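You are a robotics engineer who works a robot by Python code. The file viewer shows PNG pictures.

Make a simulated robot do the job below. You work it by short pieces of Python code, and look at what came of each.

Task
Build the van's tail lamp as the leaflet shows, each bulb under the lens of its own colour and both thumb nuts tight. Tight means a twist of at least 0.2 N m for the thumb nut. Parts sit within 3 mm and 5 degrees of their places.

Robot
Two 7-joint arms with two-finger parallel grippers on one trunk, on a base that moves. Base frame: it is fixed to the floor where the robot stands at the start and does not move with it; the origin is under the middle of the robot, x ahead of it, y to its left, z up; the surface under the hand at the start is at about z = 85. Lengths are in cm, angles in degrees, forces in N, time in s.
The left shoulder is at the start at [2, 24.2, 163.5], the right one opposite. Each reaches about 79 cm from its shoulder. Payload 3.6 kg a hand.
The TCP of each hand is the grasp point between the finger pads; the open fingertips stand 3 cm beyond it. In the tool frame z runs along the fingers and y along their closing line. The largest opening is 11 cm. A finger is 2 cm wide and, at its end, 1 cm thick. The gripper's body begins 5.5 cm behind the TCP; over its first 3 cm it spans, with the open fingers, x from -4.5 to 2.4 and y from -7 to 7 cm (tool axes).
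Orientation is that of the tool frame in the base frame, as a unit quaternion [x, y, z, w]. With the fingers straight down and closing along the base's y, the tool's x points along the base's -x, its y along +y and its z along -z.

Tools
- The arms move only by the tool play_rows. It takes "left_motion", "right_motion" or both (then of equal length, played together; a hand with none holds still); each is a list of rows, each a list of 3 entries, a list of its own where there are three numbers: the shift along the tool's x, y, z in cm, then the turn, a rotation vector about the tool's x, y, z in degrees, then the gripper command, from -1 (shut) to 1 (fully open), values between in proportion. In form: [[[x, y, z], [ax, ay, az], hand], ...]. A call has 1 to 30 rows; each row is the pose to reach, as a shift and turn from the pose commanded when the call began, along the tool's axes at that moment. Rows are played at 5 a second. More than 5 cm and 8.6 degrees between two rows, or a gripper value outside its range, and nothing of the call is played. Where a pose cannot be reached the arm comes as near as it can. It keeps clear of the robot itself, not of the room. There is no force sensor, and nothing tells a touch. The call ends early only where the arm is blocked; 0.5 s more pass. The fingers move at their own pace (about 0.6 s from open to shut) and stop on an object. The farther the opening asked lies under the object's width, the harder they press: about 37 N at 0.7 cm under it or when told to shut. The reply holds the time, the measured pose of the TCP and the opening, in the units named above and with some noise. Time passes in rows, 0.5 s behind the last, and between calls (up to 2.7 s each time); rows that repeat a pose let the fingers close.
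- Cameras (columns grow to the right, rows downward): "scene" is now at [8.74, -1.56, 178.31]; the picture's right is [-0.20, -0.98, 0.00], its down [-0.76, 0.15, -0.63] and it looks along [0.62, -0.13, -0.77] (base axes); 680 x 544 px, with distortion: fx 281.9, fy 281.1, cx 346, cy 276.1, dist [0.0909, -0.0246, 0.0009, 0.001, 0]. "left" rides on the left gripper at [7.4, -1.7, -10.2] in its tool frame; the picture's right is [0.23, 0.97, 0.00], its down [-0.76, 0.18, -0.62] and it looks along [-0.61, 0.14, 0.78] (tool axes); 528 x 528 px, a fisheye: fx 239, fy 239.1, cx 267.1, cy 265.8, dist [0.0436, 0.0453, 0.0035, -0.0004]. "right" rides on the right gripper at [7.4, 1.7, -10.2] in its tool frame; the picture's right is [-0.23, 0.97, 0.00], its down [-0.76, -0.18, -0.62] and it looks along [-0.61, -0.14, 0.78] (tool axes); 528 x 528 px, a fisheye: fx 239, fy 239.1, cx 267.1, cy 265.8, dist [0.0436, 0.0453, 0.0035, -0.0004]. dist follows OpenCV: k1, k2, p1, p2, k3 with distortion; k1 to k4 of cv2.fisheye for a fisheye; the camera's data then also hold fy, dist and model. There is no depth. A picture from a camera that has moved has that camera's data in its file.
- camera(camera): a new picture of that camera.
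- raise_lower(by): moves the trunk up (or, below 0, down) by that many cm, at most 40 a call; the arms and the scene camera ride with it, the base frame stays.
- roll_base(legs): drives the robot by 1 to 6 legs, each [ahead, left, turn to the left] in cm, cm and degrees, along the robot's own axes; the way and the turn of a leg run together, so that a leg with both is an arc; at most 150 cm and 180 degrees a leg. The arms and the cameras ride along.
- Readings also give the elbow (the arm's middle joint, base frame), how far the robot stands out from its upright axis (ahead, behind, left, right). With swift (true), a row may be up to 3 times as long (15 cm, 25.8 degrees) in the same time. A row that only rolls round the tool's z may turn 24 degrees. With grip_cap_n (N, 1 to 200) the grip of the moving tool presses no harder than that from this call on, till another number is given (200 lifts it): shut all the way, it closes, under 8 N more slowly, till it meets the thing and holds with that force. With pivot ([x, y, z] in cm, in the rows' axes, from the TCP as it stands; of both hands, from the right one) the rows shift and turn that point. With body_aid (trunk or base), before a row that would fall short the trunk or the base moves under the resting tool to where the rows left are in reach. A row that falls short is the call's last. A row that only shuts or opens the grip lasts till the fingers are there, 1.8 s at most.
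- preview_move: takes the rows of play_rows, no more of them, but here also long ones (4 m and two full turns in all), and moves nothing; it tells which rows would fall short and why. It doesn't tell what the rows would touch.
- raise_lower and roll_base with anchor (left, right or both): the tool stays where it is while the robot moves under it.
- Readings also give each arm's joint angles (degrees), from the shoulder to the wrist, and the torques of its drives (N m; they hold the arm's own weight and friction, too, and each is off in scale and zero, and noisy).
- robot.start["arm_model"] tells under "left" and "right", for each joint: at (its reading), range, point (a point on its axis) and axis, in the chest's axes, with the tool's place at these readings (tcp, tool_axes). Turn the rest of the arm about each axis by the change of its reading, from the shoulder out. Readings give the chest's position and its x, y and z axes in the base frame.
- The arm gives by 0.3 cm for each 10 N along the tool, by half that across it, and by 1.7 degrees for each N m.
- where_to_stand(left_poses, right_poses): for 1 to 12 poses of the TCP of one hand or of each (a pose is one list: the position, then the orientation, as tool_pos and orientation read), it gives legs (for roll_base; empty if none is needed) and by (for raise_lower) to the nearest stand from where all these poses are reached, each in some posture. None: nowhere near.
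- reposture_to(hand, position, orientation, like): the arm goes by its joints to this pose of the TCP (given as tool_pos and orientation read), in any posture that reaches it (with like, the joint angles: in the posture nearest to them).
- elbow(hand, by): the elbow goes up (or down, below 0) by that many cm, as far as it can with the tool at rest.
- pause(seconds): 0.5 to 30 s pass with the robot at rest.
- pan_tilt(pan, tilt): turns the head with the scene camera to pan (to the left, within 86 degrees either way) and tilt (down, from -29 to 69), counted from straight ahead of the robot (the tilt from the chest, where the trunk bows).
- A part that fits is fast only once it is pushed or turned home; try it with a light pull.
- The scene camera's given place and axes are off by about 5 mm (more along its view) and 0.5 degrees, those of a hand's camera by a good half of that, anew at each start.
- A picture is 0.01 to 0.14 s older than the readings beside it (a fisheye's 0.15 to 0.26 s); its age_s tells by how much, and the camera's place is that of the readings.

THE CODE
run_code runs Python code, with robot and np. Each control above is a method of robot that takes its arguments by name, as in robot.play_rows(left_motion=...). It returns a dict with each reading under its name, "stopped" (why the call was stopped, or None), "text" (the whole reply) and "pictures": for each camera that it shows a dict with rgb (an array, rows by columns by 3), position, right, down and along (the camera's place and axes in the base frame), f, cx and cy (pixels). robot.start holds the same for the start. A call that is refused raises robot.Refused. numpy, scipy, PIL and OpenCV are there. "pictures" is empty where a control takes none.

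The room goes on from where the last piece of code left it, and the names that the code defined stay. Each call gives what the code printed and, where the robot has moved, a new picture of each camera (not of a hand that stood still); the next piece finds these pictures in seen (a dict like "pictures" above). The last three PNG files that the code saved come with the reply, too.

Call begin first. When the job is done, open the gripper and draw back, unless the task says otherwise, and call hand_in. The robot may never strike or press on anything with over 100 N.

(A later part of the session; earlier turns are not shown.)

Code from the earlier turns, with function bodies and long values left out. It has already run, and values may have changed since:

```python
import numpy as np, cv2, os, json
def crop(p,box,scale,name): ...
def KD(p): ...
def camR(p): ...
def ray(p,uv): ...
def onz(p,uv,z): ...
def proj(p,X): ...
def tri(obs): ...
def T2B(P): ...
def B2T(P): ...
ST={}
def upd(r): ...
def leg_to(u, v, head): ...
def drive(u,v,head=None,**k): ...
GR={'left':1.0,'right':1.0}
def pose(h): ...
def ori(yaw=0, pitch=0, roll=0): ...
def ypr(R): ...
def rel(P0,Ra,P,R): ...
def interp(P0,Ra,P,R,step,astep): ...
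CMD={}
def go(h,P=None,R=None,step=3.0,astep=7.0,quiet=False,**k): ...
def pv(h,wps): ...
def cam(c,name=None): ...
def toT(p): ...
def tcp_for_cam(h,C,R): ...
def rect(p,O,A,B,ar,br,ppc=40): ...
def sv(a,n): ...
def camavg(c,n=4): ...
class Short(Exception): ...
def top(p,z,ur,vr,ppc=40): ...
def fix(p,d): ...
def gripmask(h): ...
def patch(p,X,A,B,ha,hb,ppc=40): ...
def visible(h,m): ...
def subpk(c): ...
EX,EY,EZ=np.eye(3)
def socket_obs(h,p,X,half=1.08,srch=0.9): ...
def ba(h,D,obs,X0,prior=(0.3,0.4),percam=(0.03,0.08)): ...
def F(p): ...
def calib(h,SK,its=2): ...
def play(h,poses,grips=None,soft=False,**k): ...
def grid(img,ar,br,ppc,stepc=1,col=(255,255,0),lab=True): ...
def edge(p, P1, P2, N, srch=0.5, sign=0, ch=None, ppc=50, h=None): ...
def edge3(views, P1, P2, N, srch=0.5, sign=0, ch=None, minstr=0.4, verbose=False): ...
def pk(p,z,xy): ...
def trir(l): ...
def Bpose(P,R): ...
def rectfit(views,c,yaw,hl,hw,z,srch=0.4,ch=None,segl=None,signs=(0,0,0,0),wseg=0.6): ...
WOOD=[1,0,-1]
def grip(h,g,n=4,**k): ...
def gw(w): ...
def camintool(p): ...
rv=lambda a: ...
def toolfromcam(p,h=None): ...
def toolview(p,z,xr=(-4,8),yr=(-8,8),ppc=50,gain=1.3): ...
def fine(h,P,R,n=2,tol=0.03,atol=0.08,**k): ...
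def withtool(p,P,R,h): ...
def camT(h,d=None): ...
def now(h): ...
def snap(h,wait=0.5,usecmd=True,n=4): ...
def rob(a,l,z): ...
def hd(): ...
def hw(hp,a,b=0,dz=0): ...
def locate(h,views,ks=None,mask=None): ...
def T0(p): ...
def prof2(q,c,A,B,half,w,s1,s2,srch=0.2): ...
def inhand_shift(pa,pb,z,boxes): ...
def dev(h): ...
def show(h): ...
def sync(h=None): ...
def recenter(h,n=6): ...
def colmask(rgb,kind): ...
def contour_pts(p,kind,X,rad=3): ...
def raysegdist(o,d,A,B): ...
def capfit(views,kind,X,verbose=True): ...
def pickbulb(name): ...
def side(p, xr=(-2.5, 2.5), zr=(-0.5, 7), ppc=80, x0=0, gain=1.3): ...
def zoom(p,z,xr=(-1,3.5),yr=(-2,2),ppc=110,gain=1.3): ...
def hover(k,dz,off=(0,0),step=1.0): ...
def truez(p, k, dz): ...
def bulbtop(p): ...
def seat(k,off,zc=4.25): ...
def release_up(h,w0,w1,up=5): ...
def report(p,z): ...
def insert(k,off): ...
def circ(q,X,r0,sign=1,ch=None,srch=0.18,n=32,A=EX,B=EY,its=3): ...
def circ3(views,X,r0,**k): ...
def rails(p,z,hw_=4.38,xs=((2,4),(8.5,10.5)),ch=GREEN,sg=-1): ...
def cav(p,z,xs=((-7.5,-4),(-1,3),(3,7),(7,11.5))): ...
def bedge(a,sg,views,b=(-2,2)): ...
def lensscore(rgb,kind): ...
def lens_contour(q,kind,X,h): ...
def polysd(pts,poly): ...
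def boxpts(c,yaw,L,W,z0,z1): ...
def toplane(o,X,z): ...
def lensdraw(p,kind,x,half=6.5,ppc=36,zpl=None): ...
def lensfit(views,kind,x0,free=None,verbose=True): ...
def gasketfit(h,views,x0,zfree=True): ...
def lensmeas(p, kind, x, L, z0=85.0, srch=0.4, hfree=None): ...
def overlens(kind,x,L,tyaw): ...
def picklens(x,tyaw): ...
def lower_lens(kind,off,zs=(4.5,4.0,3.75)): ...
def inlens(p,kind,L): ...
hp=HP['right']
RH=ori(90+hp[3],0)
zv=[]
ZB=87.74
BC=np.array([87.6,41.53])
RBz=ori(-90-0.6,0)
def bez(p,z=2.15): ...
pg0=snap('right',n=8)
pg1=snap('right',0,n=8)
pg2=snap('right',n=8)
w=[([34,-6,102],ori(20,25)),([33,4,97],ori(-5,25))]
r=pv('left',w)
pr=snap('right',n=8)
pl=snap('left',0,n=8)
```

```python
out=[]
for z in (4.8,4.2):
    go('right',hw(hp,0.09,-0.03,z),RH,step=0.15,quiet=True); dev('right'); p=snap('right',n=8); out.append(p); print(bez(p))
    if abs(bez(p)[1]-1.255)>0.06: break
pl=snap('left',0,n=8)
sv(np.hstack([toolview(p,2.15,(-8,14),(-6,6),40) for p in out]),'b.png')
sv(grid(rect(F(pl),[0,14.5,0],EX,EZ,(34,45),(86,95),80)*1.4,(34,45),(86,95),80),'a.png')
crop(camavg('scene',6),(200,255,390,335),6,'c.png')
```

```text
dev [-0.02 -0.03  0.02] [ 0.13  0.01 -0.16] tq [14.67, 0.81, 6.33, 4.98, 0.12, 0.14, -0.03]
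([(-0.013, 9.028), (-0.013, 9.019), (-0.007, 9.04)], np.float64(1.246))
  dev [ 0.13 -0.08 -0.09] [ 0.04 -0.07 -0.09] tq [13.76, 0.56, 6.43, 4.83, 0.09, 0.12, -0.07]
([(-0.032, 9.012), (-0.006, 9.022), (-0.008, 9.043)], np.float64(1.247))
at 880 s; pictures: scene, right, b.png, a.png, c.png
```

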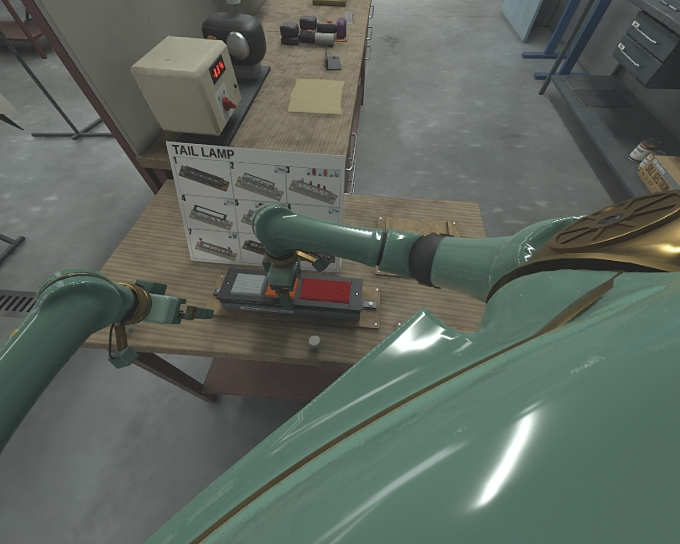

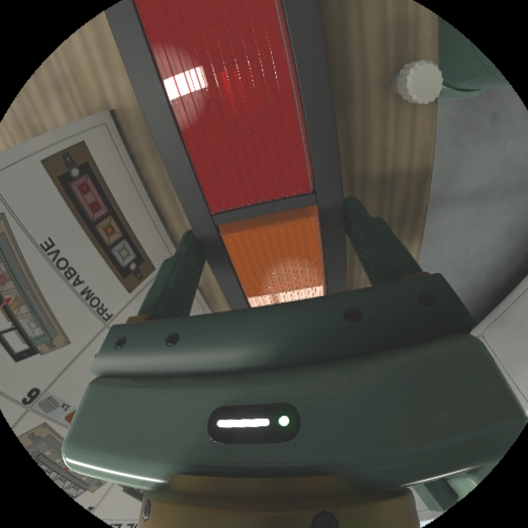

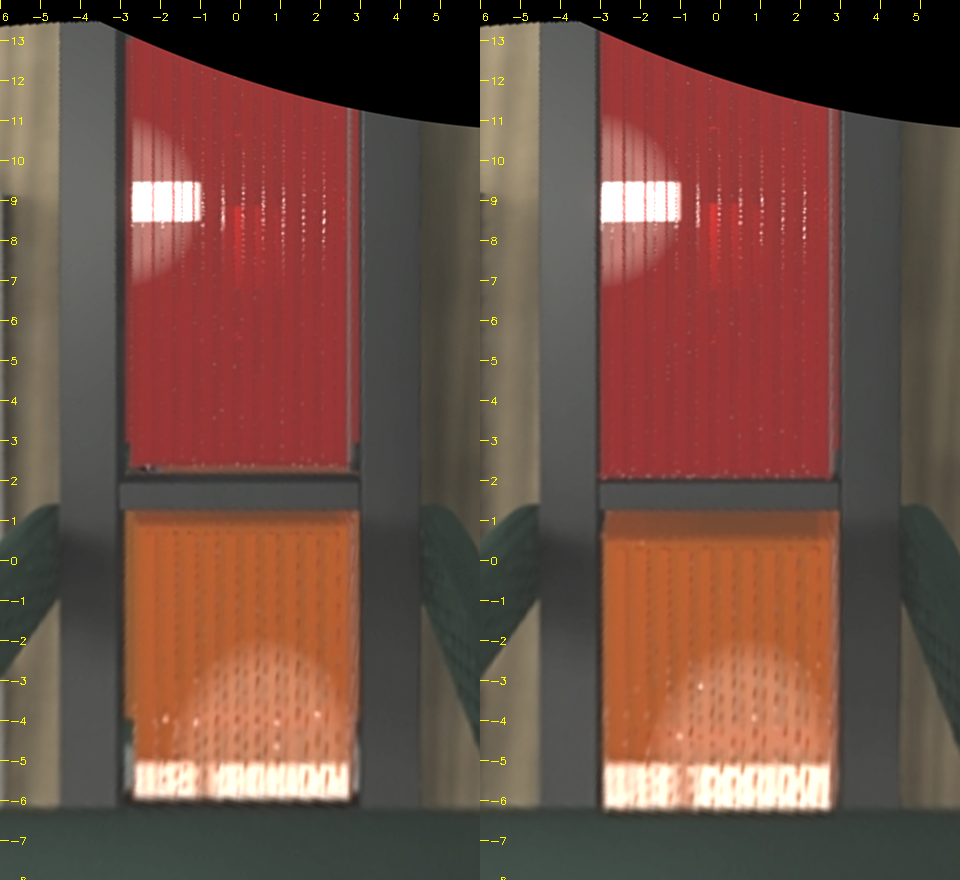

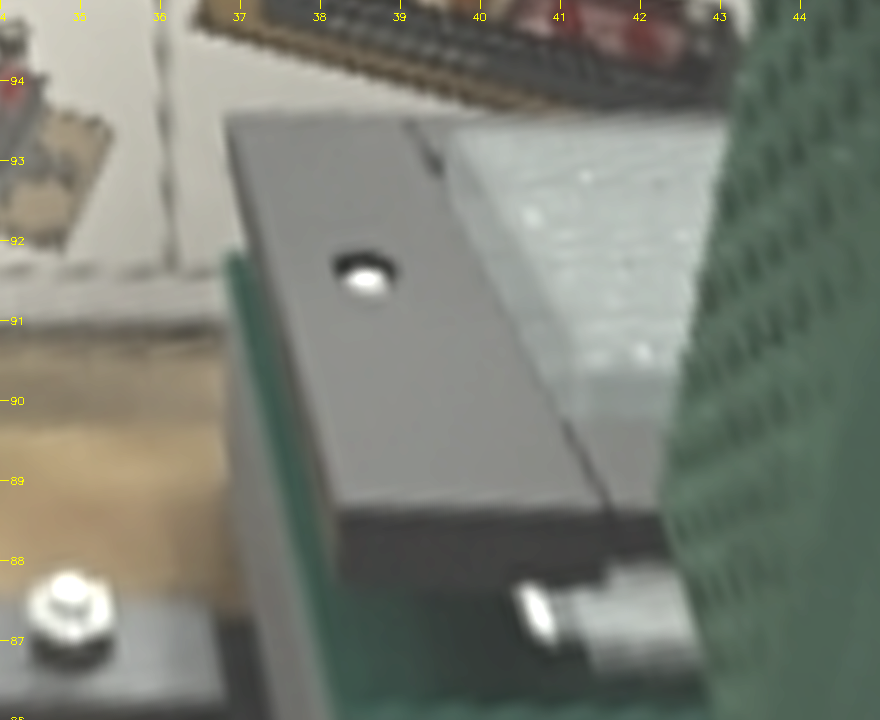

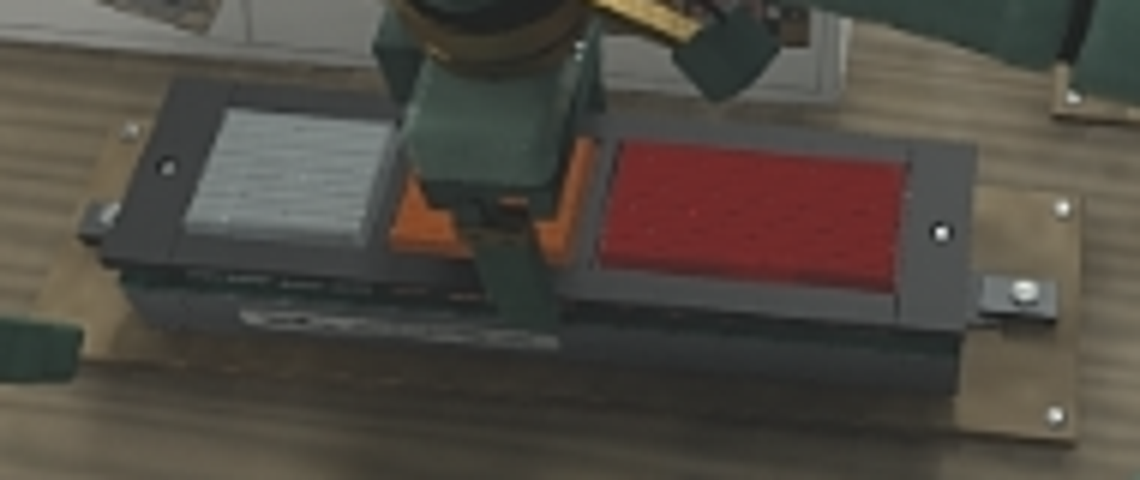

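```python
for z in (3.5,3.1,2.9):
    go('right',hw(hp,0.09,-0.03,z),RH,step=0.15,quiet=True); dev('right'); p=snap('right',n=8); print(bez(p))
    if abs(bez(p)[1]-1.25)>0.06: break
pl=snap('left',0,n=8)
sv(grid(rect(F(pl),[0,10,0],EX,EZ,(34,45),(86,95),80)*1.4,(34,45),(86,95),80),'a.png')
```

```text
dev [-0.06 -0.05 -0.04] [ 0.14  0.04 -0.05] tq [13.77, 0.87, 5.94, 5.28, 0.15, 0.17, 0.03]
([(-0.022, 9.037), (-0.009, 9.039), (-0.018, 9.024)], np.float64(1.248))
  dev [-0.03 -0.02 -0.07] [ 0.1   0.06 -0.1 ] tq [13.66, 1.17, 5.78, 5.37, 0.14, -0.02, 0.0]
([(-0.009, 9.014), (-0.021, 9.029), (-0.01, 9.029)], np.float64(1.244))
  dev [-0.03 -0.04 -0.03] [ 0.09  0.01 -0.  ] tq [13.73, 0.46, 5.66, 4.7, 0.24, 0.07, 0.04]
([(-0.01, 9.01), (-0.017, 9.041), (-0.01, 9.03)], np.float64(1.233))
at 885 s; pictures: scene, right, a.png
```

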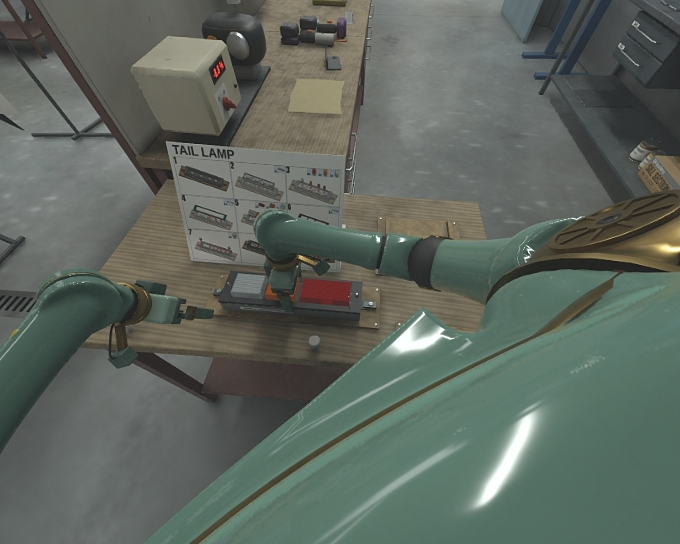

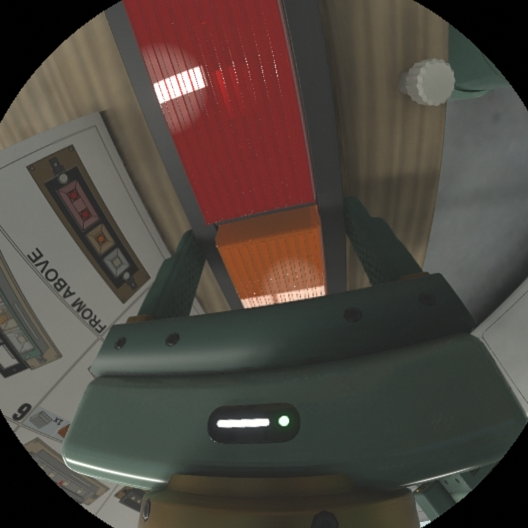

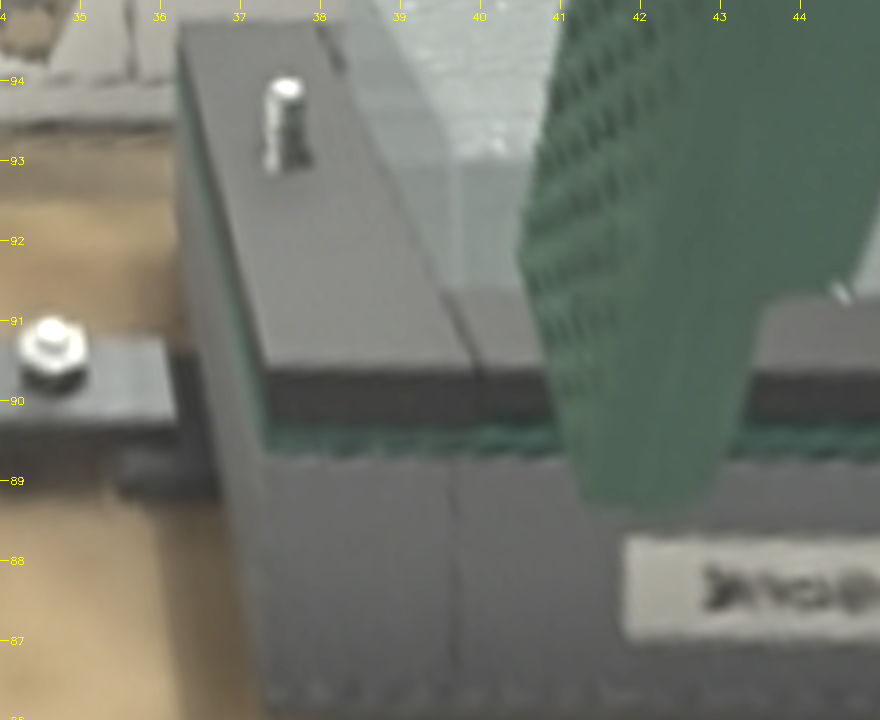

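```python
go('right',hw(hp,0.09,-0.03,2.85),RH,step=0.15,quiet=True); dev('right')
release_up('right',8.6,10.4,6); grip('right',1,2)
go('left',[30,-6,104],ori(20,25))
cv=[]
for P,R in (([63,16,98],ori(90,0)),([66,19,98],ori(45,0)),([56,19,99],ori(0,0)),([44,19,98],ori(0,0))):
    go('right',P,R,quiet=True); cv.append(snap('right',n=6))
sv(np.vstack([grid(top(F(p),90.4,(35,74),(8,21),33)*1.3,(35,74),(8,21),33) for p in (cv[0],cv[2],cv[3])]),'b.png')
w=[([56,11,98],ori(20,0)),([59,8,96],ori(30,0)),([54,4,96],ori(90,0)),([59,3,96],ori(90,0))]
r=pv('right',w)
```

```text
dev [-0.03 -0.04  0.01] [-0.01  0.    0.  ] tq [14.15, 0.32, 5.44, 4.36, -0.09, 0.14, 0.07]
right P [54.59 14.33 98.41] ypr [89.31  0.05  0.  ] w 10.42 q [39.1, 28.2, -46.4, 94.5, 89.8, -126.3, 43.2] elb [ 83.  11. 114.]
grip right 1 w 11.04
left P [ 30.07  -5.96 104.11] ypr [19.95 25.42 -0.17] w 11.01 q [46.9, 34.8, -59.4, 109.0, 70.4, -97.1, 65.3] elb [ 27. -42. 117.]
every row is in reach
at 898 s; pictures: scene, right, left, b.png
```

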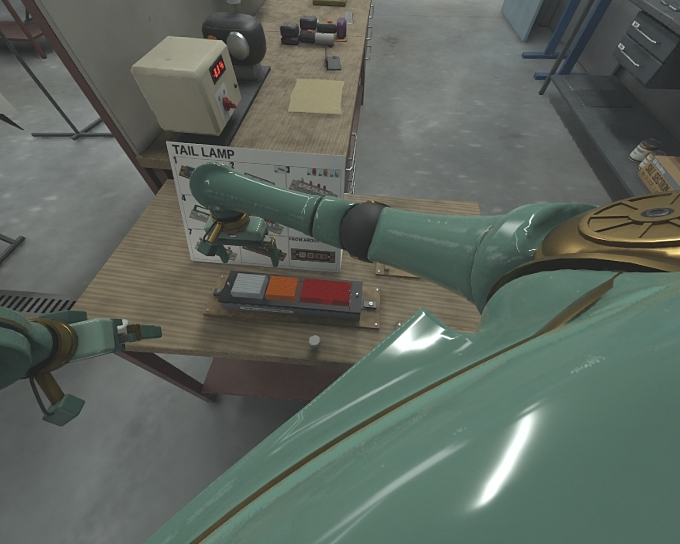

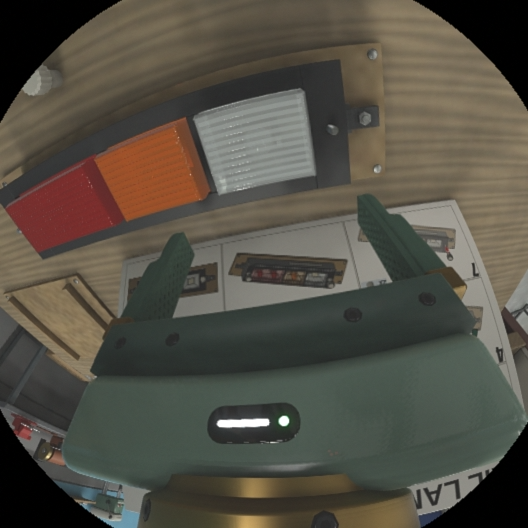

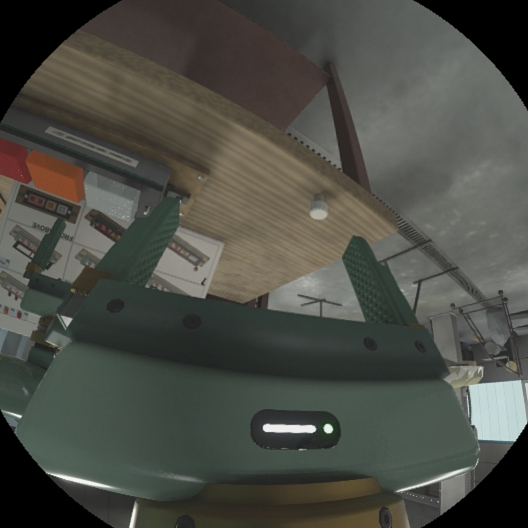

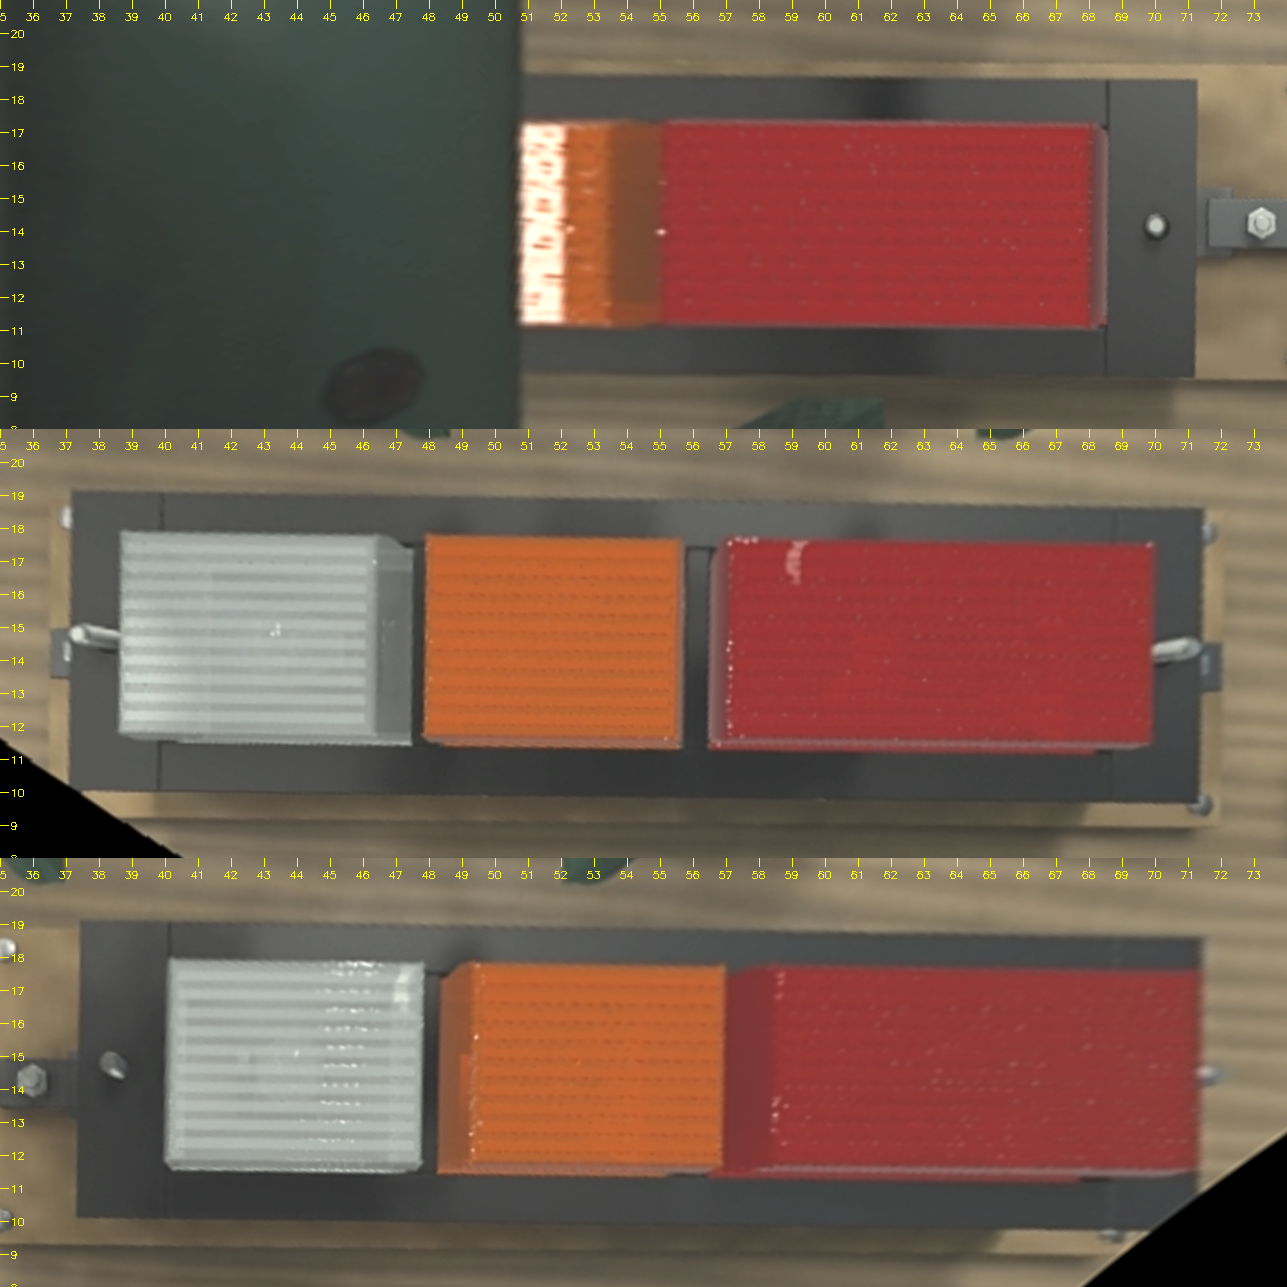

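```python
go('right',[54,10,102],ori(45,10))
r=upd(robot.raise_lower(by=9)); sync()
r=drive(72,-32,90); r=drive(53,-29.5,90); sync(); robot.pan_tilt(pan=0,tilt=55); show('right'); show('left')
go('left',[24,6,106],ori(0,20))
go('right',[66,12,100],ori(0,0))
r=upd(robot.elbow(hand='right',by=6)); sync('right'); show('right'); recenter('right',8)
nv=[]
for P,R in (([63,10,96],ori(0,0)),([61,4,95],ori(0,0)),([56,4.5,95],ori(90,0)),([66,3,95],ori(90,0)),([63,15.8,97],ori(90,0)),([72,21,97],ori(0,0))):
    go('right',P,R); nv.append(snap('right',n=6))
sv(np.hstack([grid(top(F(p),88.5,(58,65),(-1,6),55)*1.2,(58,65),(-1,6),55) for p in nv[:4]]),'a.png')
sv(np.hstack([grid(top(F(p),91.7,(68.2,72.2),(12.3,16.3),90)*1.3,(68.2,72.2),(12.3,16.3),90) for p in nv[4:]]),'b.png')
```

```text
right P [ 54.01   9.89 102.  ] ypr [45.29  9.85 -0.1 ] w 11.04 q [38.9, 30.8, -51.5, 110.8, 85.7, -126.8, 100.0] elb [ 84.  11. 114.]
base [ 72.21 -31.52] 89.8 None
base [ 52.38 -30.07] 89.7 None
right P [ 68.16  11.97 111.06] ypr [0.42 9.92 0.14] w 11.04 q [52.8, 36.7, -70.5, 108.5, 86.8, -109.8, 99.8] elb [ 93.  -6. 129.]
left P [ 39.83  17.44 112.99] ypr [-24.82  25.21  -0.08] w 11.01 q [47.6, 34.7, -61.4, 106.6, 70.8, -94.7, 64.1] elb [ 13.  -6. 127.]
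left P [ 24.03   6.02 106.06] ypr [ 0.19 20.11  0.11] w 11.01 q [26.4, 62.0, -58.4, 123.0, 59.2, -83.7, 84.4] elb [  2. -19. 130.]
right P [66.07 11.94 99.97] ypr [ 0.02 -0.42 -0.03] w 11.04 q [46.0, 26.1, -72.3, 85.3, 81.9, -99.3, 85.7] elb [ 88.  -6. 125.]
right P [ 66.14  11.82 100.03] ypr [-0.01  0.14  0.05] w 11.04 q [62.5, 27.7, -97.4, 85.7, 88.1, -81.3, 87.6] elb [ 89.  -2. 131.]
recenter right 9 [-0.02  0.11 -0.04] [-0.05  0.1  -0.02]
right P [62.96 10.01 96.  ] ypr [-0.07 -0.13  0.01] w 11.04 q [57.7, 21.7, -98.4, 80.4, 83.2, -78.4, 89.3] elb [ 85.  -2. 128.]
right P [61.1   3.99 95.1 ] ypr [-0.16 -0.02  0.02] w 11.04 q [54.6, 22.3, -101.3, 90.3, 76.7, -80.4, 101.5] elb [ 86.  -4. 126.]
right P [56.03  4.56 95.07] ypr [90.09  0.16 -0.24] w 11.04 q [59.2, 12.7, -107.2, 83.4, 81.2, -77.0, 13.7] elb [ 81.  -1. 127.]
right P [66.08  2.98 95.01] ypr [90.1   0.22 -0.26] w 11.04 q [60.0, 29.7, -109.7, 96.4, 75.8, -72.4, 10.3] elb [ 90.  -3. 129.]
right P [62.94 15.83 96.95] ypr [90.02  0.13 -0.11] w 11.04 q [63.5, 15.8, -101.6, 65.7, 92.6, -74.0, -12.5] elb [ 83.   0. 130.]
right P [72.   21.1  97.02] ypr [-0.11 -0.34  0.09] w 11.04 q [65.2, 19.7, -101.5, 52.7, 101.3, -70.7, 56.9] elb [ 85.   0. 131.]
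at 930 s; pictures: scene, right, left, a.png, b.png
```

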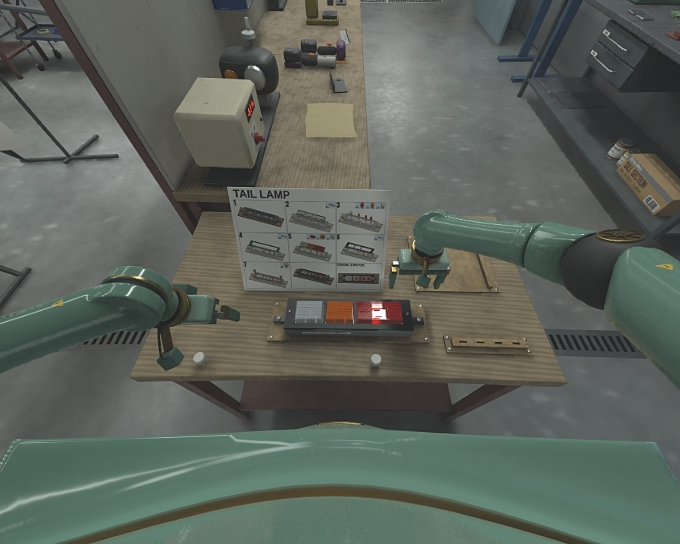

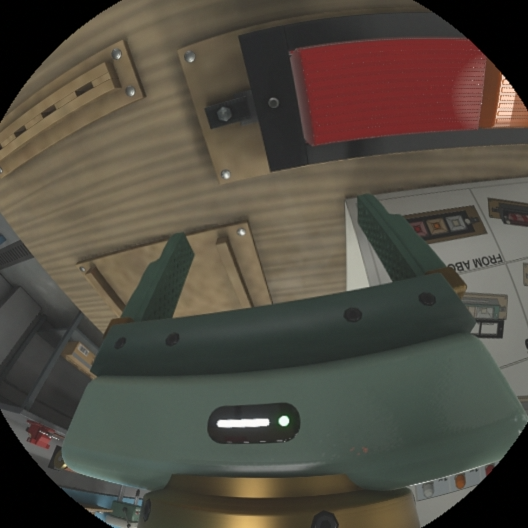

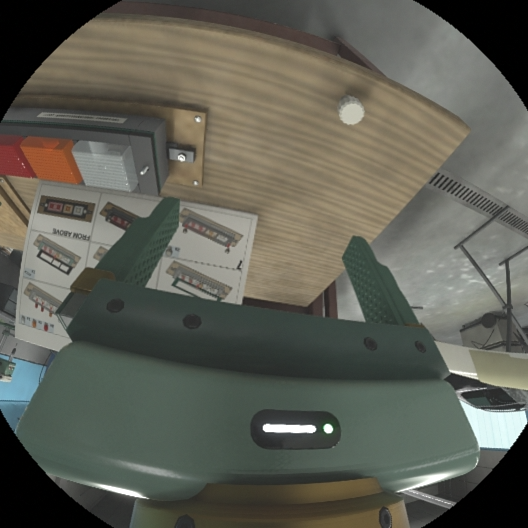

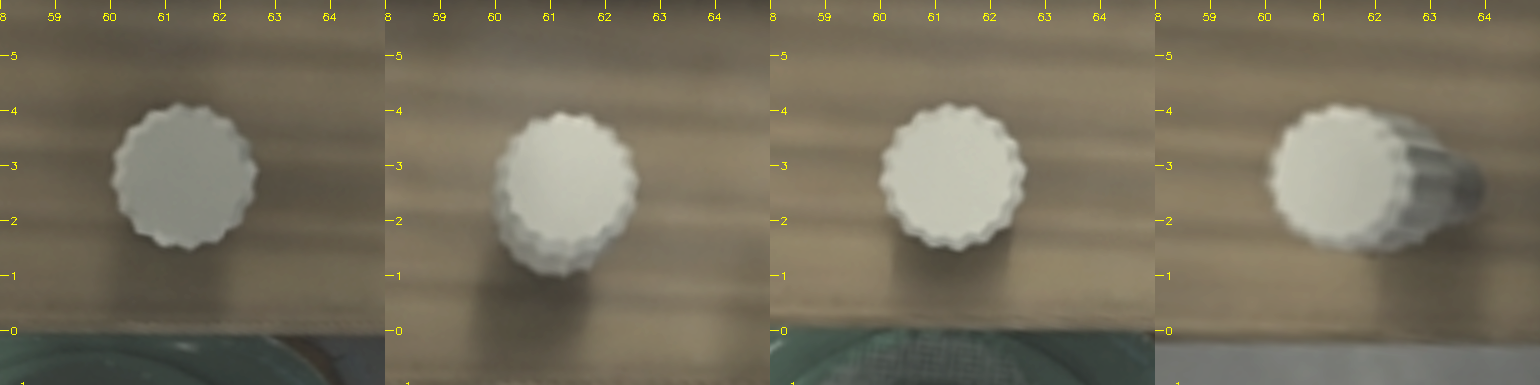

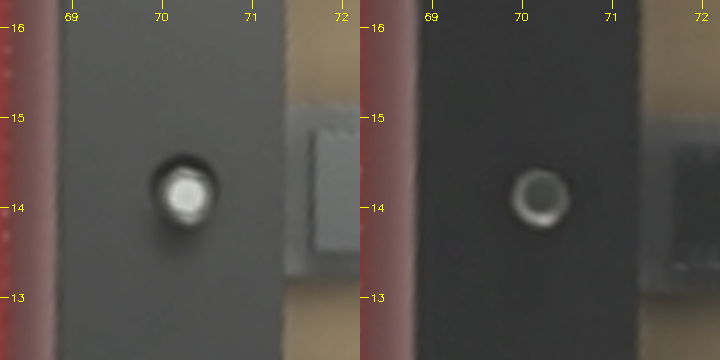

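```python
import inspect
show('right'); show('left')
print(CMD['right'][0], CMD['left'][0])
print(ST.keys())
```

```text
right P [72.02 21.13 97.01] ypr [ 0.07 -0.33  0.1 ] w 11.04 q [65.2, 19.7, -101.5, 52.5, 101.3, -70.7, 56.7] elb [ 85.   0. 131.]
left P [ 24.     6.02 106.12] ypr [ 0.11 20.01 -0.01] w 11.01 q [26.6, 62.2, -58.4, 123.2, 59.5, -84.1, 84.4] elb [  2. -18. 130.]
[72. 21. 97.] [ 24.   6. 106.]
dict_keys(['stopped', 'clock', 'left_tool_pos', 'left_orientation', 'left_gripper_width', 'left_joint angles', 'left_joint torques', 'left_elbow', 'right_tool_pos', 'right_orientation', 'right_gripper_width', 'right_joint angles', 'right_joint torques', 'right_elbow', 'trunk travel left (down, up)', 'robot x, y, heading', 'stands out', 'chest position', 'chest axes', 'head pan, tilt', 'left hand out of reach, approached as far as the arm can', "left joints allow a turn about the tool's z of", "right joints allow a turn about the tool's z of", 'right hand out of reach, approached as far as the arm can'])
at 930 s; pictures: none, as the robot has not moved
```

```python
p=snap('right'); sv(p['rgb'],'r.png')
s=cam('scene'); sv(cv2.resize(s['rgb'],None,fx=1.6,fy=1.6,interpolation=cv2.INTER_CUBIC),'s.png')
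print(ST["right joints allow a turn about the tool's z of"],ST["left joints allow a turn about the tool's z of"])
for k in ['left','right']:
    print([ (j['range']) for j in robot.start['arm_model'][k]['joints']] if 'joints' in robot.start['arm_model'][k] else robot.start['arm_model'][k])
```

```text
[130.0, -230.0] [270.0, -140.0]
{'at': [10.87, -4.18, -13.79, 88.07, 41.76, -123.88, 57.27], 'range': [[-66.0, 170.0], [-23.0, 147.0], [-147.0, 147.0], [2.0, 144.0], [-164.0, 164.0], [-164.0, 164.0], [-172.0, 172.0]], 'point': [[1.95, 17.37, 0.03], [1.95, 24.17, 0.03], [3.72, 23.49, -9.14], [10.6, 21.21, -29.95], [19.87, 18.8, -31.28], [38.6, 14.1, -28.0], [38.59, 14.1, -33.5]], 'axis': [[0.0, -1.0, 0.0], [0.982, 0.0, 0.1889], [-0.1884, 0.0729, 0.9794], [-0.2475, -0.9686, 0.0244], [-0.9562, 0.2401, -0.1674], [-0.7283, -0.4682, 0.5004], [0.0004, -0.0001, 1.0]], 'slides': [False, False, False, False, False, False, False], 'tcp': [38.59, 14.1, -47.0], 'tool_axes': [[-1.0, 0.0001, 0.0004], [0.0001, 1.0, 0.0], [-0.0004, 0.0001, -1.0]]}
{'at': [8.84, -3.91, -10.85, 85.15, 36.61, -116.13, 49.9], 'range': [[-66.0, 170.0], [-23.0, 147.0], [-147.0, 147.0], [2.0, 144.0], [-164.0, 164.0], [-164.0, 164.0], [-172.0, 172.0]], 'point': [[1.95, -17.37, 0.03], [1.95, -24.17, 0.03], [3.39, -23.53, -9.2], [9.57, -21.5, -30.25], [18.79, -19.57, -32.42], [37.94, -15.79, -30.85], [37.94, -15.79, -36.35]], 'axis': [[0.0, -1.0, 0.0], [-0.9881, 0.0, -0.154], [0.1537, 0.0682, -0.9858], [0.1963, -0.9798, -0.0372], [0.978, 0.1929, 0.08], [0.6624, -0.5577, -0.5002], [-0.0001, 0.0, -1.0]], 'slides': [False, False, False, False, False, False, False], 'tcp': [37.94, -15.79, -49.85], 'tool_axes': [[-1.0, -0.0001, 0.0001], [-0.0001, 1.0, 0.0], [-0.0001, 0.0, -1.0]]}
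at 931 s; pictures: scene, r.png, s.png
```

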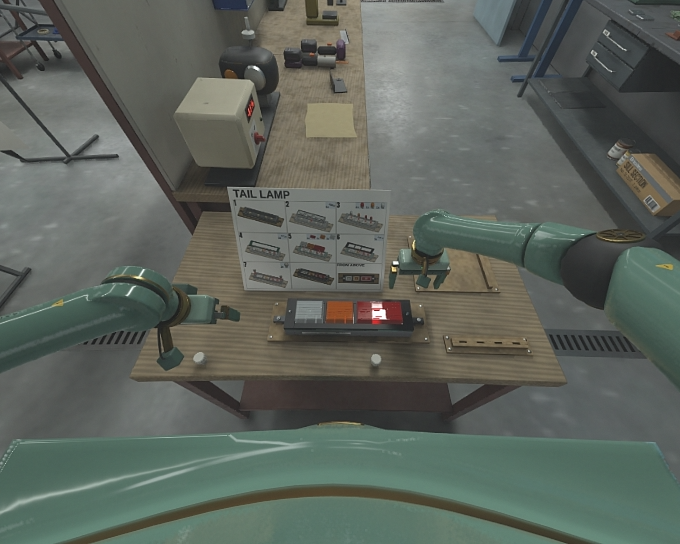

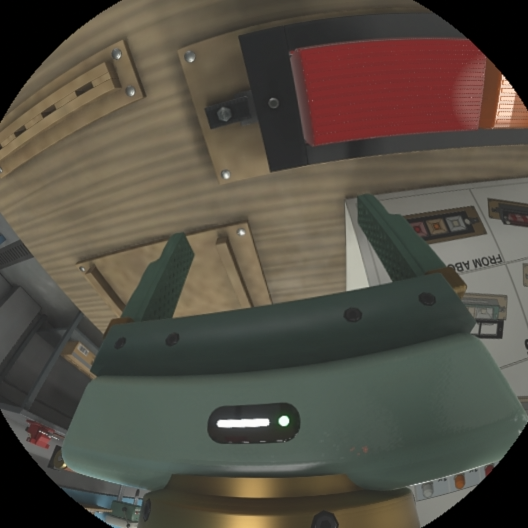

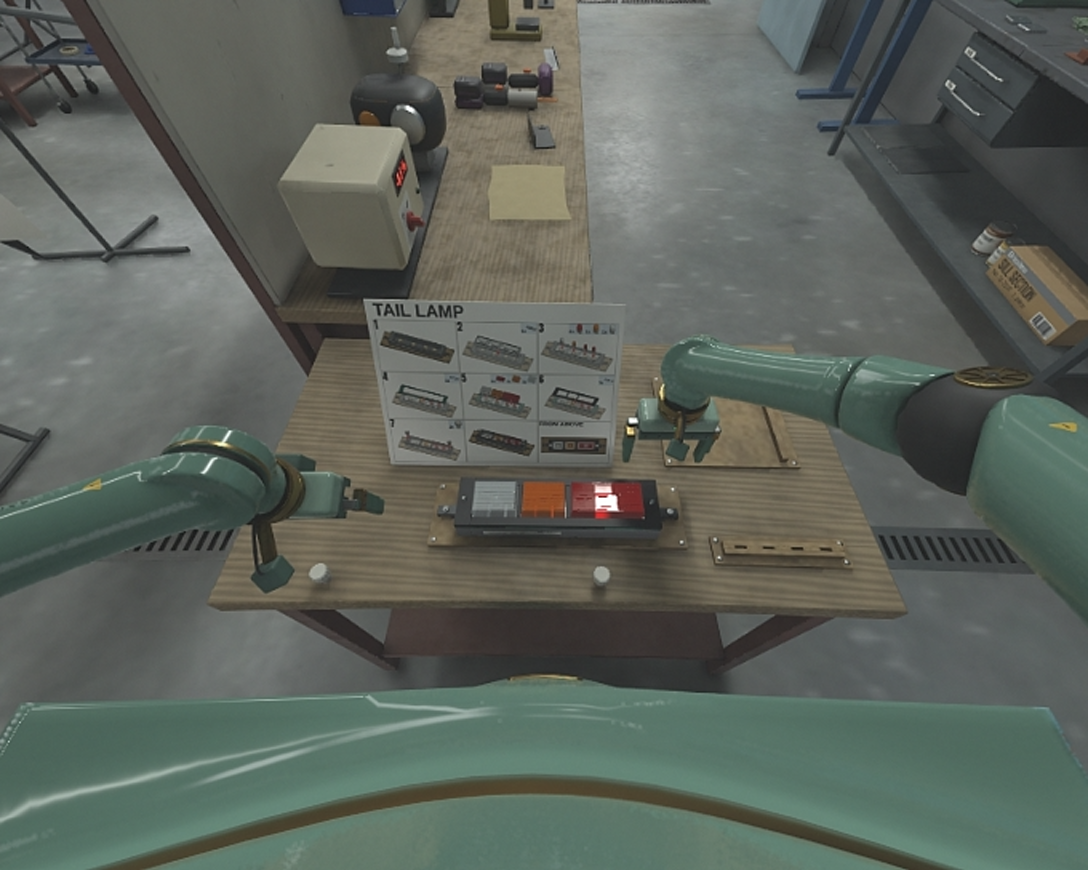

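```python
h='right'
NR=np.array([61.33,2.79,88.5])
pv(h,[((66,10,99),ori(0,0)),((NR[0],NR[1],96),ori(0,0)),((NR[0],NR[1],90.3),ori(0,0))])
go(h,(66,10,99),ori(0,0),quiet=True); GR[h]=gw(4.5); go(h,(NR[0],NR[1],95),ori(0,0))
p=snap(h); sv(p['rgb'],'r.png')
sv(toolview(p,95-88.5,(-3,3),(-4,4),100),'tv.png')
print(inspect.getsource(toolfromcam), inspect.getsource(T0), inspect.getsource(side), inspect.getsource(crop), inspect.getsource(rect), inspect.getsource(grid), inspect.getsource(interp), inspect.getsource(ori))
```

```text
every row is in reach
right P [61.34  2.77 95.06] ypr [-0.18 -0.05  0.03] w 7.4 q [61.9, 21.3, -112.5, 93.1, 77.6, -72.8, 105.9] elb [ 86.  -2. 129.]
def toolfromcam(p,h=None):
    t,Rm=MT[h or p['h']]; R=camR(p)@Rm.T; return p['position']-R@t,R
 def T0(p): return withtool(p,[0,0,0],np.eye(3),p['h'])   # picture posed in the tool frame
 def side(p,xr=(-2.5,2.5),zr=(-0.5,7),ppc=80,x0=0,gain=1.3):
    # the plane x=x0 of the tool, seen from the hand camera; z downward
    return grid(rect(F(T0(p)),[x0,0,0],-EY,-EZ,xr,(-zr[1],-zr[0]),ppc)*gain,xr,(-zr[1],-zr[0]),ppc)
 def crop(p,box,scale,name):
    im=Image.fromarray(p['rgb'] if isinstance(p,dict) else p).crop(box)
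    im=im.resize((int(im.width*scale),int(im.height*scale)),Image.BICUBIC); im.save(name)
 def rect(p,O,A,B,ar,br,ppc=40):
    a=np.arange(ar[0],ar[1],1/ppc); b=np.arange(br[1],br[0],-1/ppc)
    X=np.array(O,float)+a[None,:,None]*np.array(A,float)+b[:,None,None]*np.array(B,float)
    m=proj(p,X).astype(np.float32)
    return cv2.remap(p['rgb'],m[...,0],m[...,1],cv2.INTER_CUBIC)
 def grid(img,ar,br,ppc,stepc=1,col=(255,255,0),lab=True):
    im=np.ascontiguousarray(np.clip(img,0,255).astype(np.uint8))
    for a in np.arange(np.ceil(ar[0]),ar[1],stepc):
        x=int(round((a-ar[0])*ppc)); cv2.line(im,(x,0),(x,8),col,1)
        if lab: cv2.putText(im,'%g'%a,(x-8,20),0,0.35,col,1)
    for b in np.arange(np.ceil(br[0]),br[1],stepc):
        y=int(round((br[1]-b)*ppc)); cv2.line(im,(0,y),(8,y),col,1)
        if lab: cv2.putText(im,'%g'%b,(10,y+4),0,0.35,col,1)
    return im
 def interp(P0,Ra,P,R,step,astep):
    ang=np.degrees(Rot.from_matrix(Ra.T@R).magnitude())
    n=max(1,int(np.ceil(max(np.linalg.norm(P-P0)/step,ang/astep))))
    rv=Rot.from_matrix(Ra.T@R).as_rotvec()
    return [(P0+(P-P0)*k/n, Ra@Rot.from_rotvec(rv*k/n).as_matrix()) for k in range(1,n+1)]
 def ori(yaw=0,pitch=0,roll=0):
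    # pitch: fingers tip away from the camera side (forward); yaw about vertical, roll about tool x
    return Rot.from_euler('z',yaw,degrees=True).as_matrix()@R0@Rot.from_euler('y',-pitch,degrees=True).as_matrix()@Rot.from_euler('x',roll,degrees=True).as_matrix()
at 934 s; pictures: scene, right, r.png, tv.png
```

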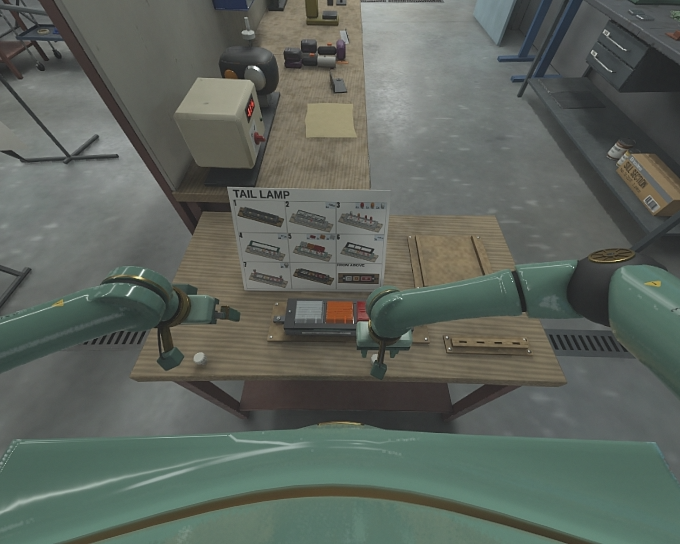

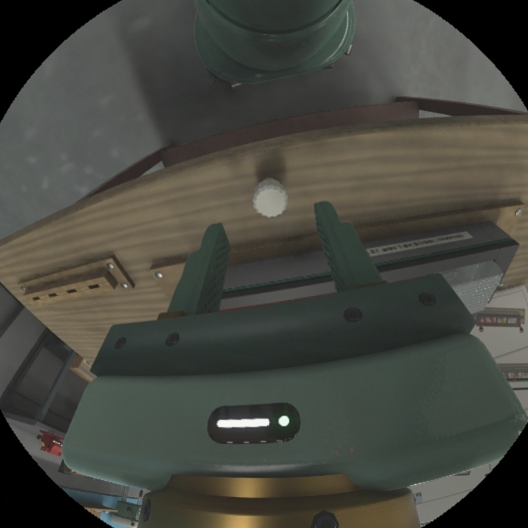

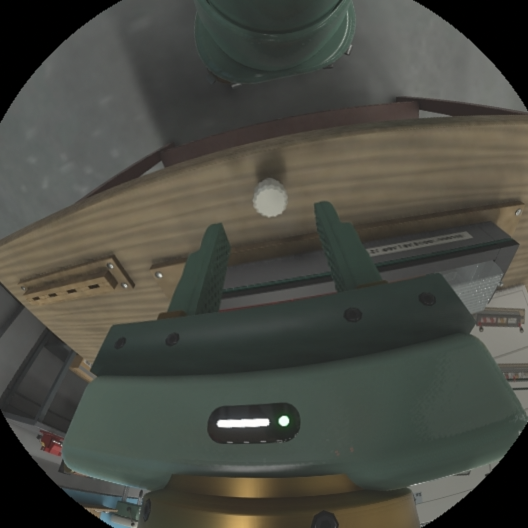

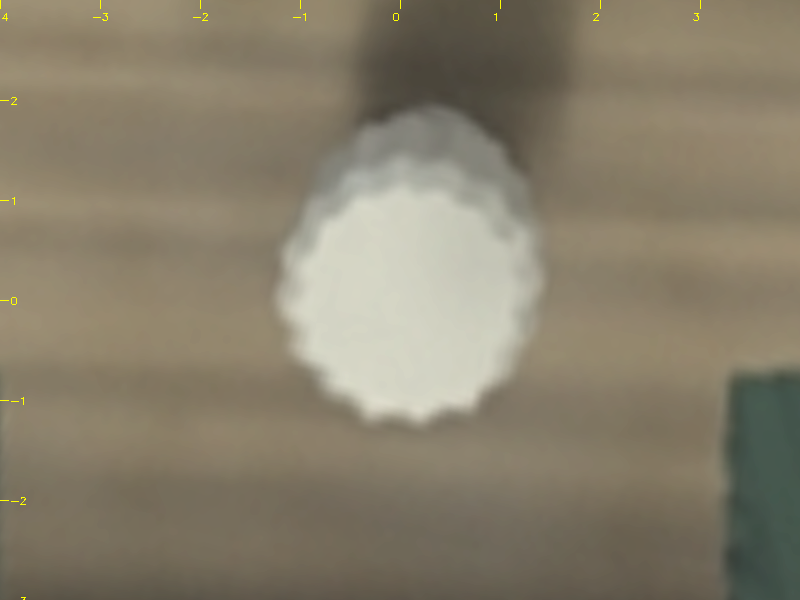

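```python
print(ST['right_gripper_width'],GR[h])
go(h,(NR[0],NR[1],91.6),ori(0,0),step=1.5,quiet=True)
go(h,(NR[0],NR[1],90.4),ori(0,0),step=0.6)
p=snap(h); print(p['w']); dev(h)
sv(toolview(p,1.9,(-3,3),(-4,4),100),'tv.png')
sv(side(p,(-3,3),(-0.5,6.5),90),'sd.png')
q=F(p); print(circ(q,[NR[0],NR[1],88.5],1.2,sign=-1,srch=0.2))
```

```text
5.61 -0.18181818181818177
right P [61.32  2.84 90.48] ypr [-0.05 -0.06  0.05] w 4.53 q [56.4, 18.4, -112.5, 83.5, 73.9, -67.4, 100.4] elb [ 84.  -3. 126.]
4.53
  dev [-0.    0.03  0.09] [-0.07 -0.05 -0.06] tq [13.4, -0.59, 5.93, 2.88, 0.18, 0.05, -0.04]
(array([61.29,  2.82, 88.5 ]), np.float64(1.1250975502236125), np.float64(0.013452947006938455))
at 937 s; pictures: scene, right, tv.png, sd.png
```

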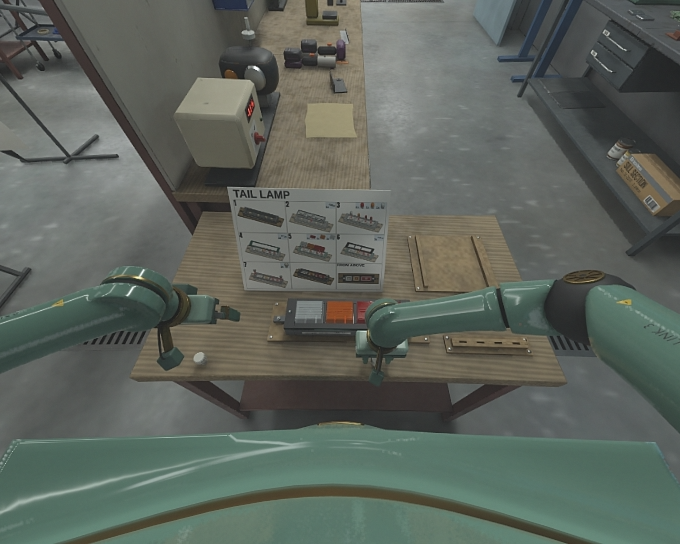

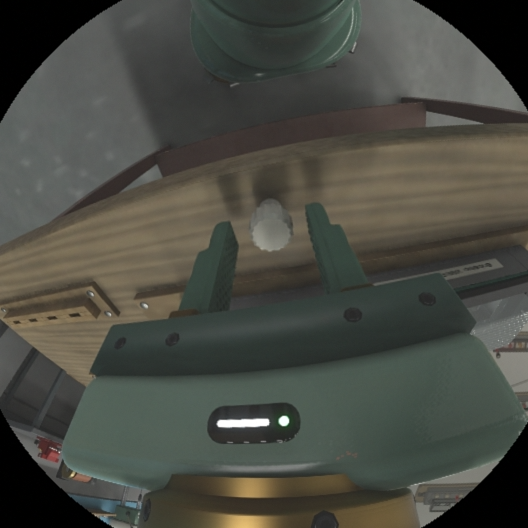

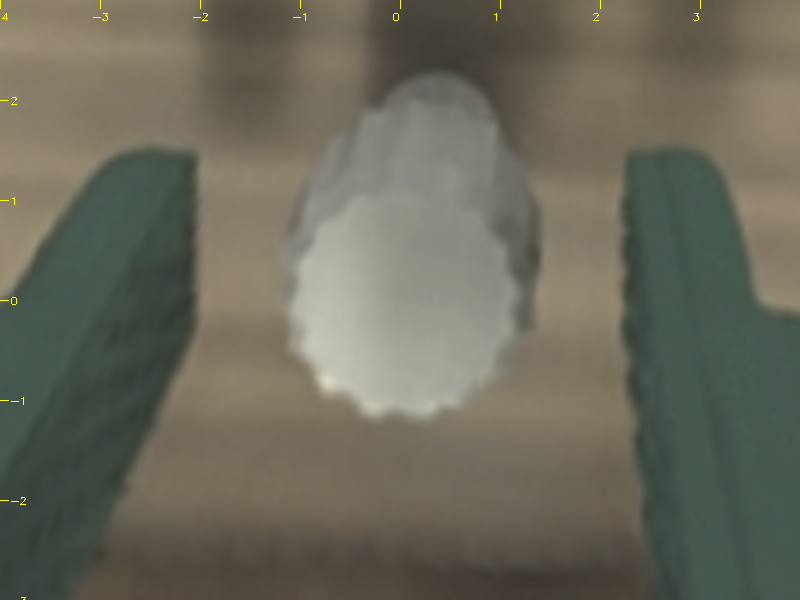

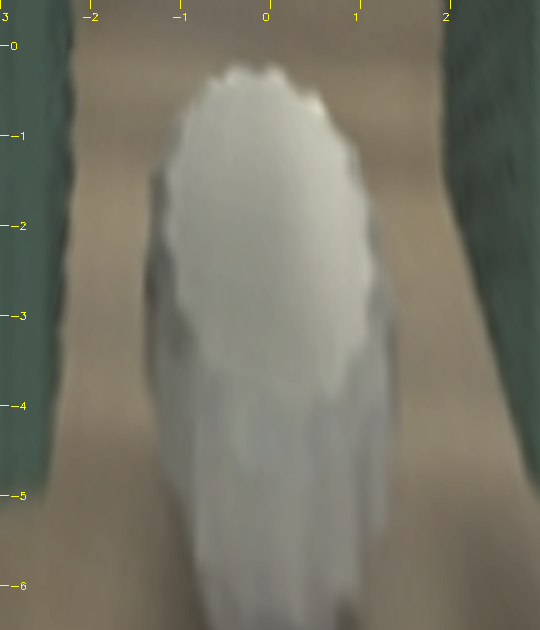

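```python
go(h,(61.30,2.81,90.15),ori(0,0),step=0.3,quiet=True)
P,R=CMD[h]; ws=[3.8,3.4,3.0,3.0,3.0]
play(h,[(P,R)]*len(ws),[gw(w) for w in ws]); print(ST['right_gripper_width'])
grip(h,-1,7,grip_cap_n=25); dev(h)
p0=snap(h)
go(h,P+[0,0,1.0],R,step=0.35,quiet=True); go(h,P+[0,0,8],R,step=1.5)
p=snap(h); print(p['w'])
a=toolview(p0,1.65,(-2.5,3),(-2.5,2.5),100); b=toolview(p,1.65,(-2.5,3),(-2.5,2.5),100)
sv(np.hstack([a,b]),'tv.png')
for pp in (p0,p):
    print(circ(F(T0(pp)),[0,0,1.65],1.12,sign=0,srch=0.15))
```

```text
2.98
grip right -1 w 2.45
  dev [-0.04 -0.03  0.06] [-0.23 -0.09 -0.07] tq [13.47, -0.98, 6.23, 3.18, 0.15, 0.06, 0.0]
right P [61.24  2.86 98.2 ] ypr [-0.08 -0.18  0.05] w 2.45 q [65.7, 22.9, -111.9, 98.8, 81.0, -76.4, 108.8] elb [ 87.  -1. 131.]
2.45
(array([-0.04, -0.02,  1.65]), np.float64(1.120791921453636), np.float64(0.013142173443292791))
(array([-0.04, -0.01,  1.65]), np.float64(1.1221275734603569), np.float64(0.012647086489956513))
at 944 s; pictures: scene, right, tv.png
```

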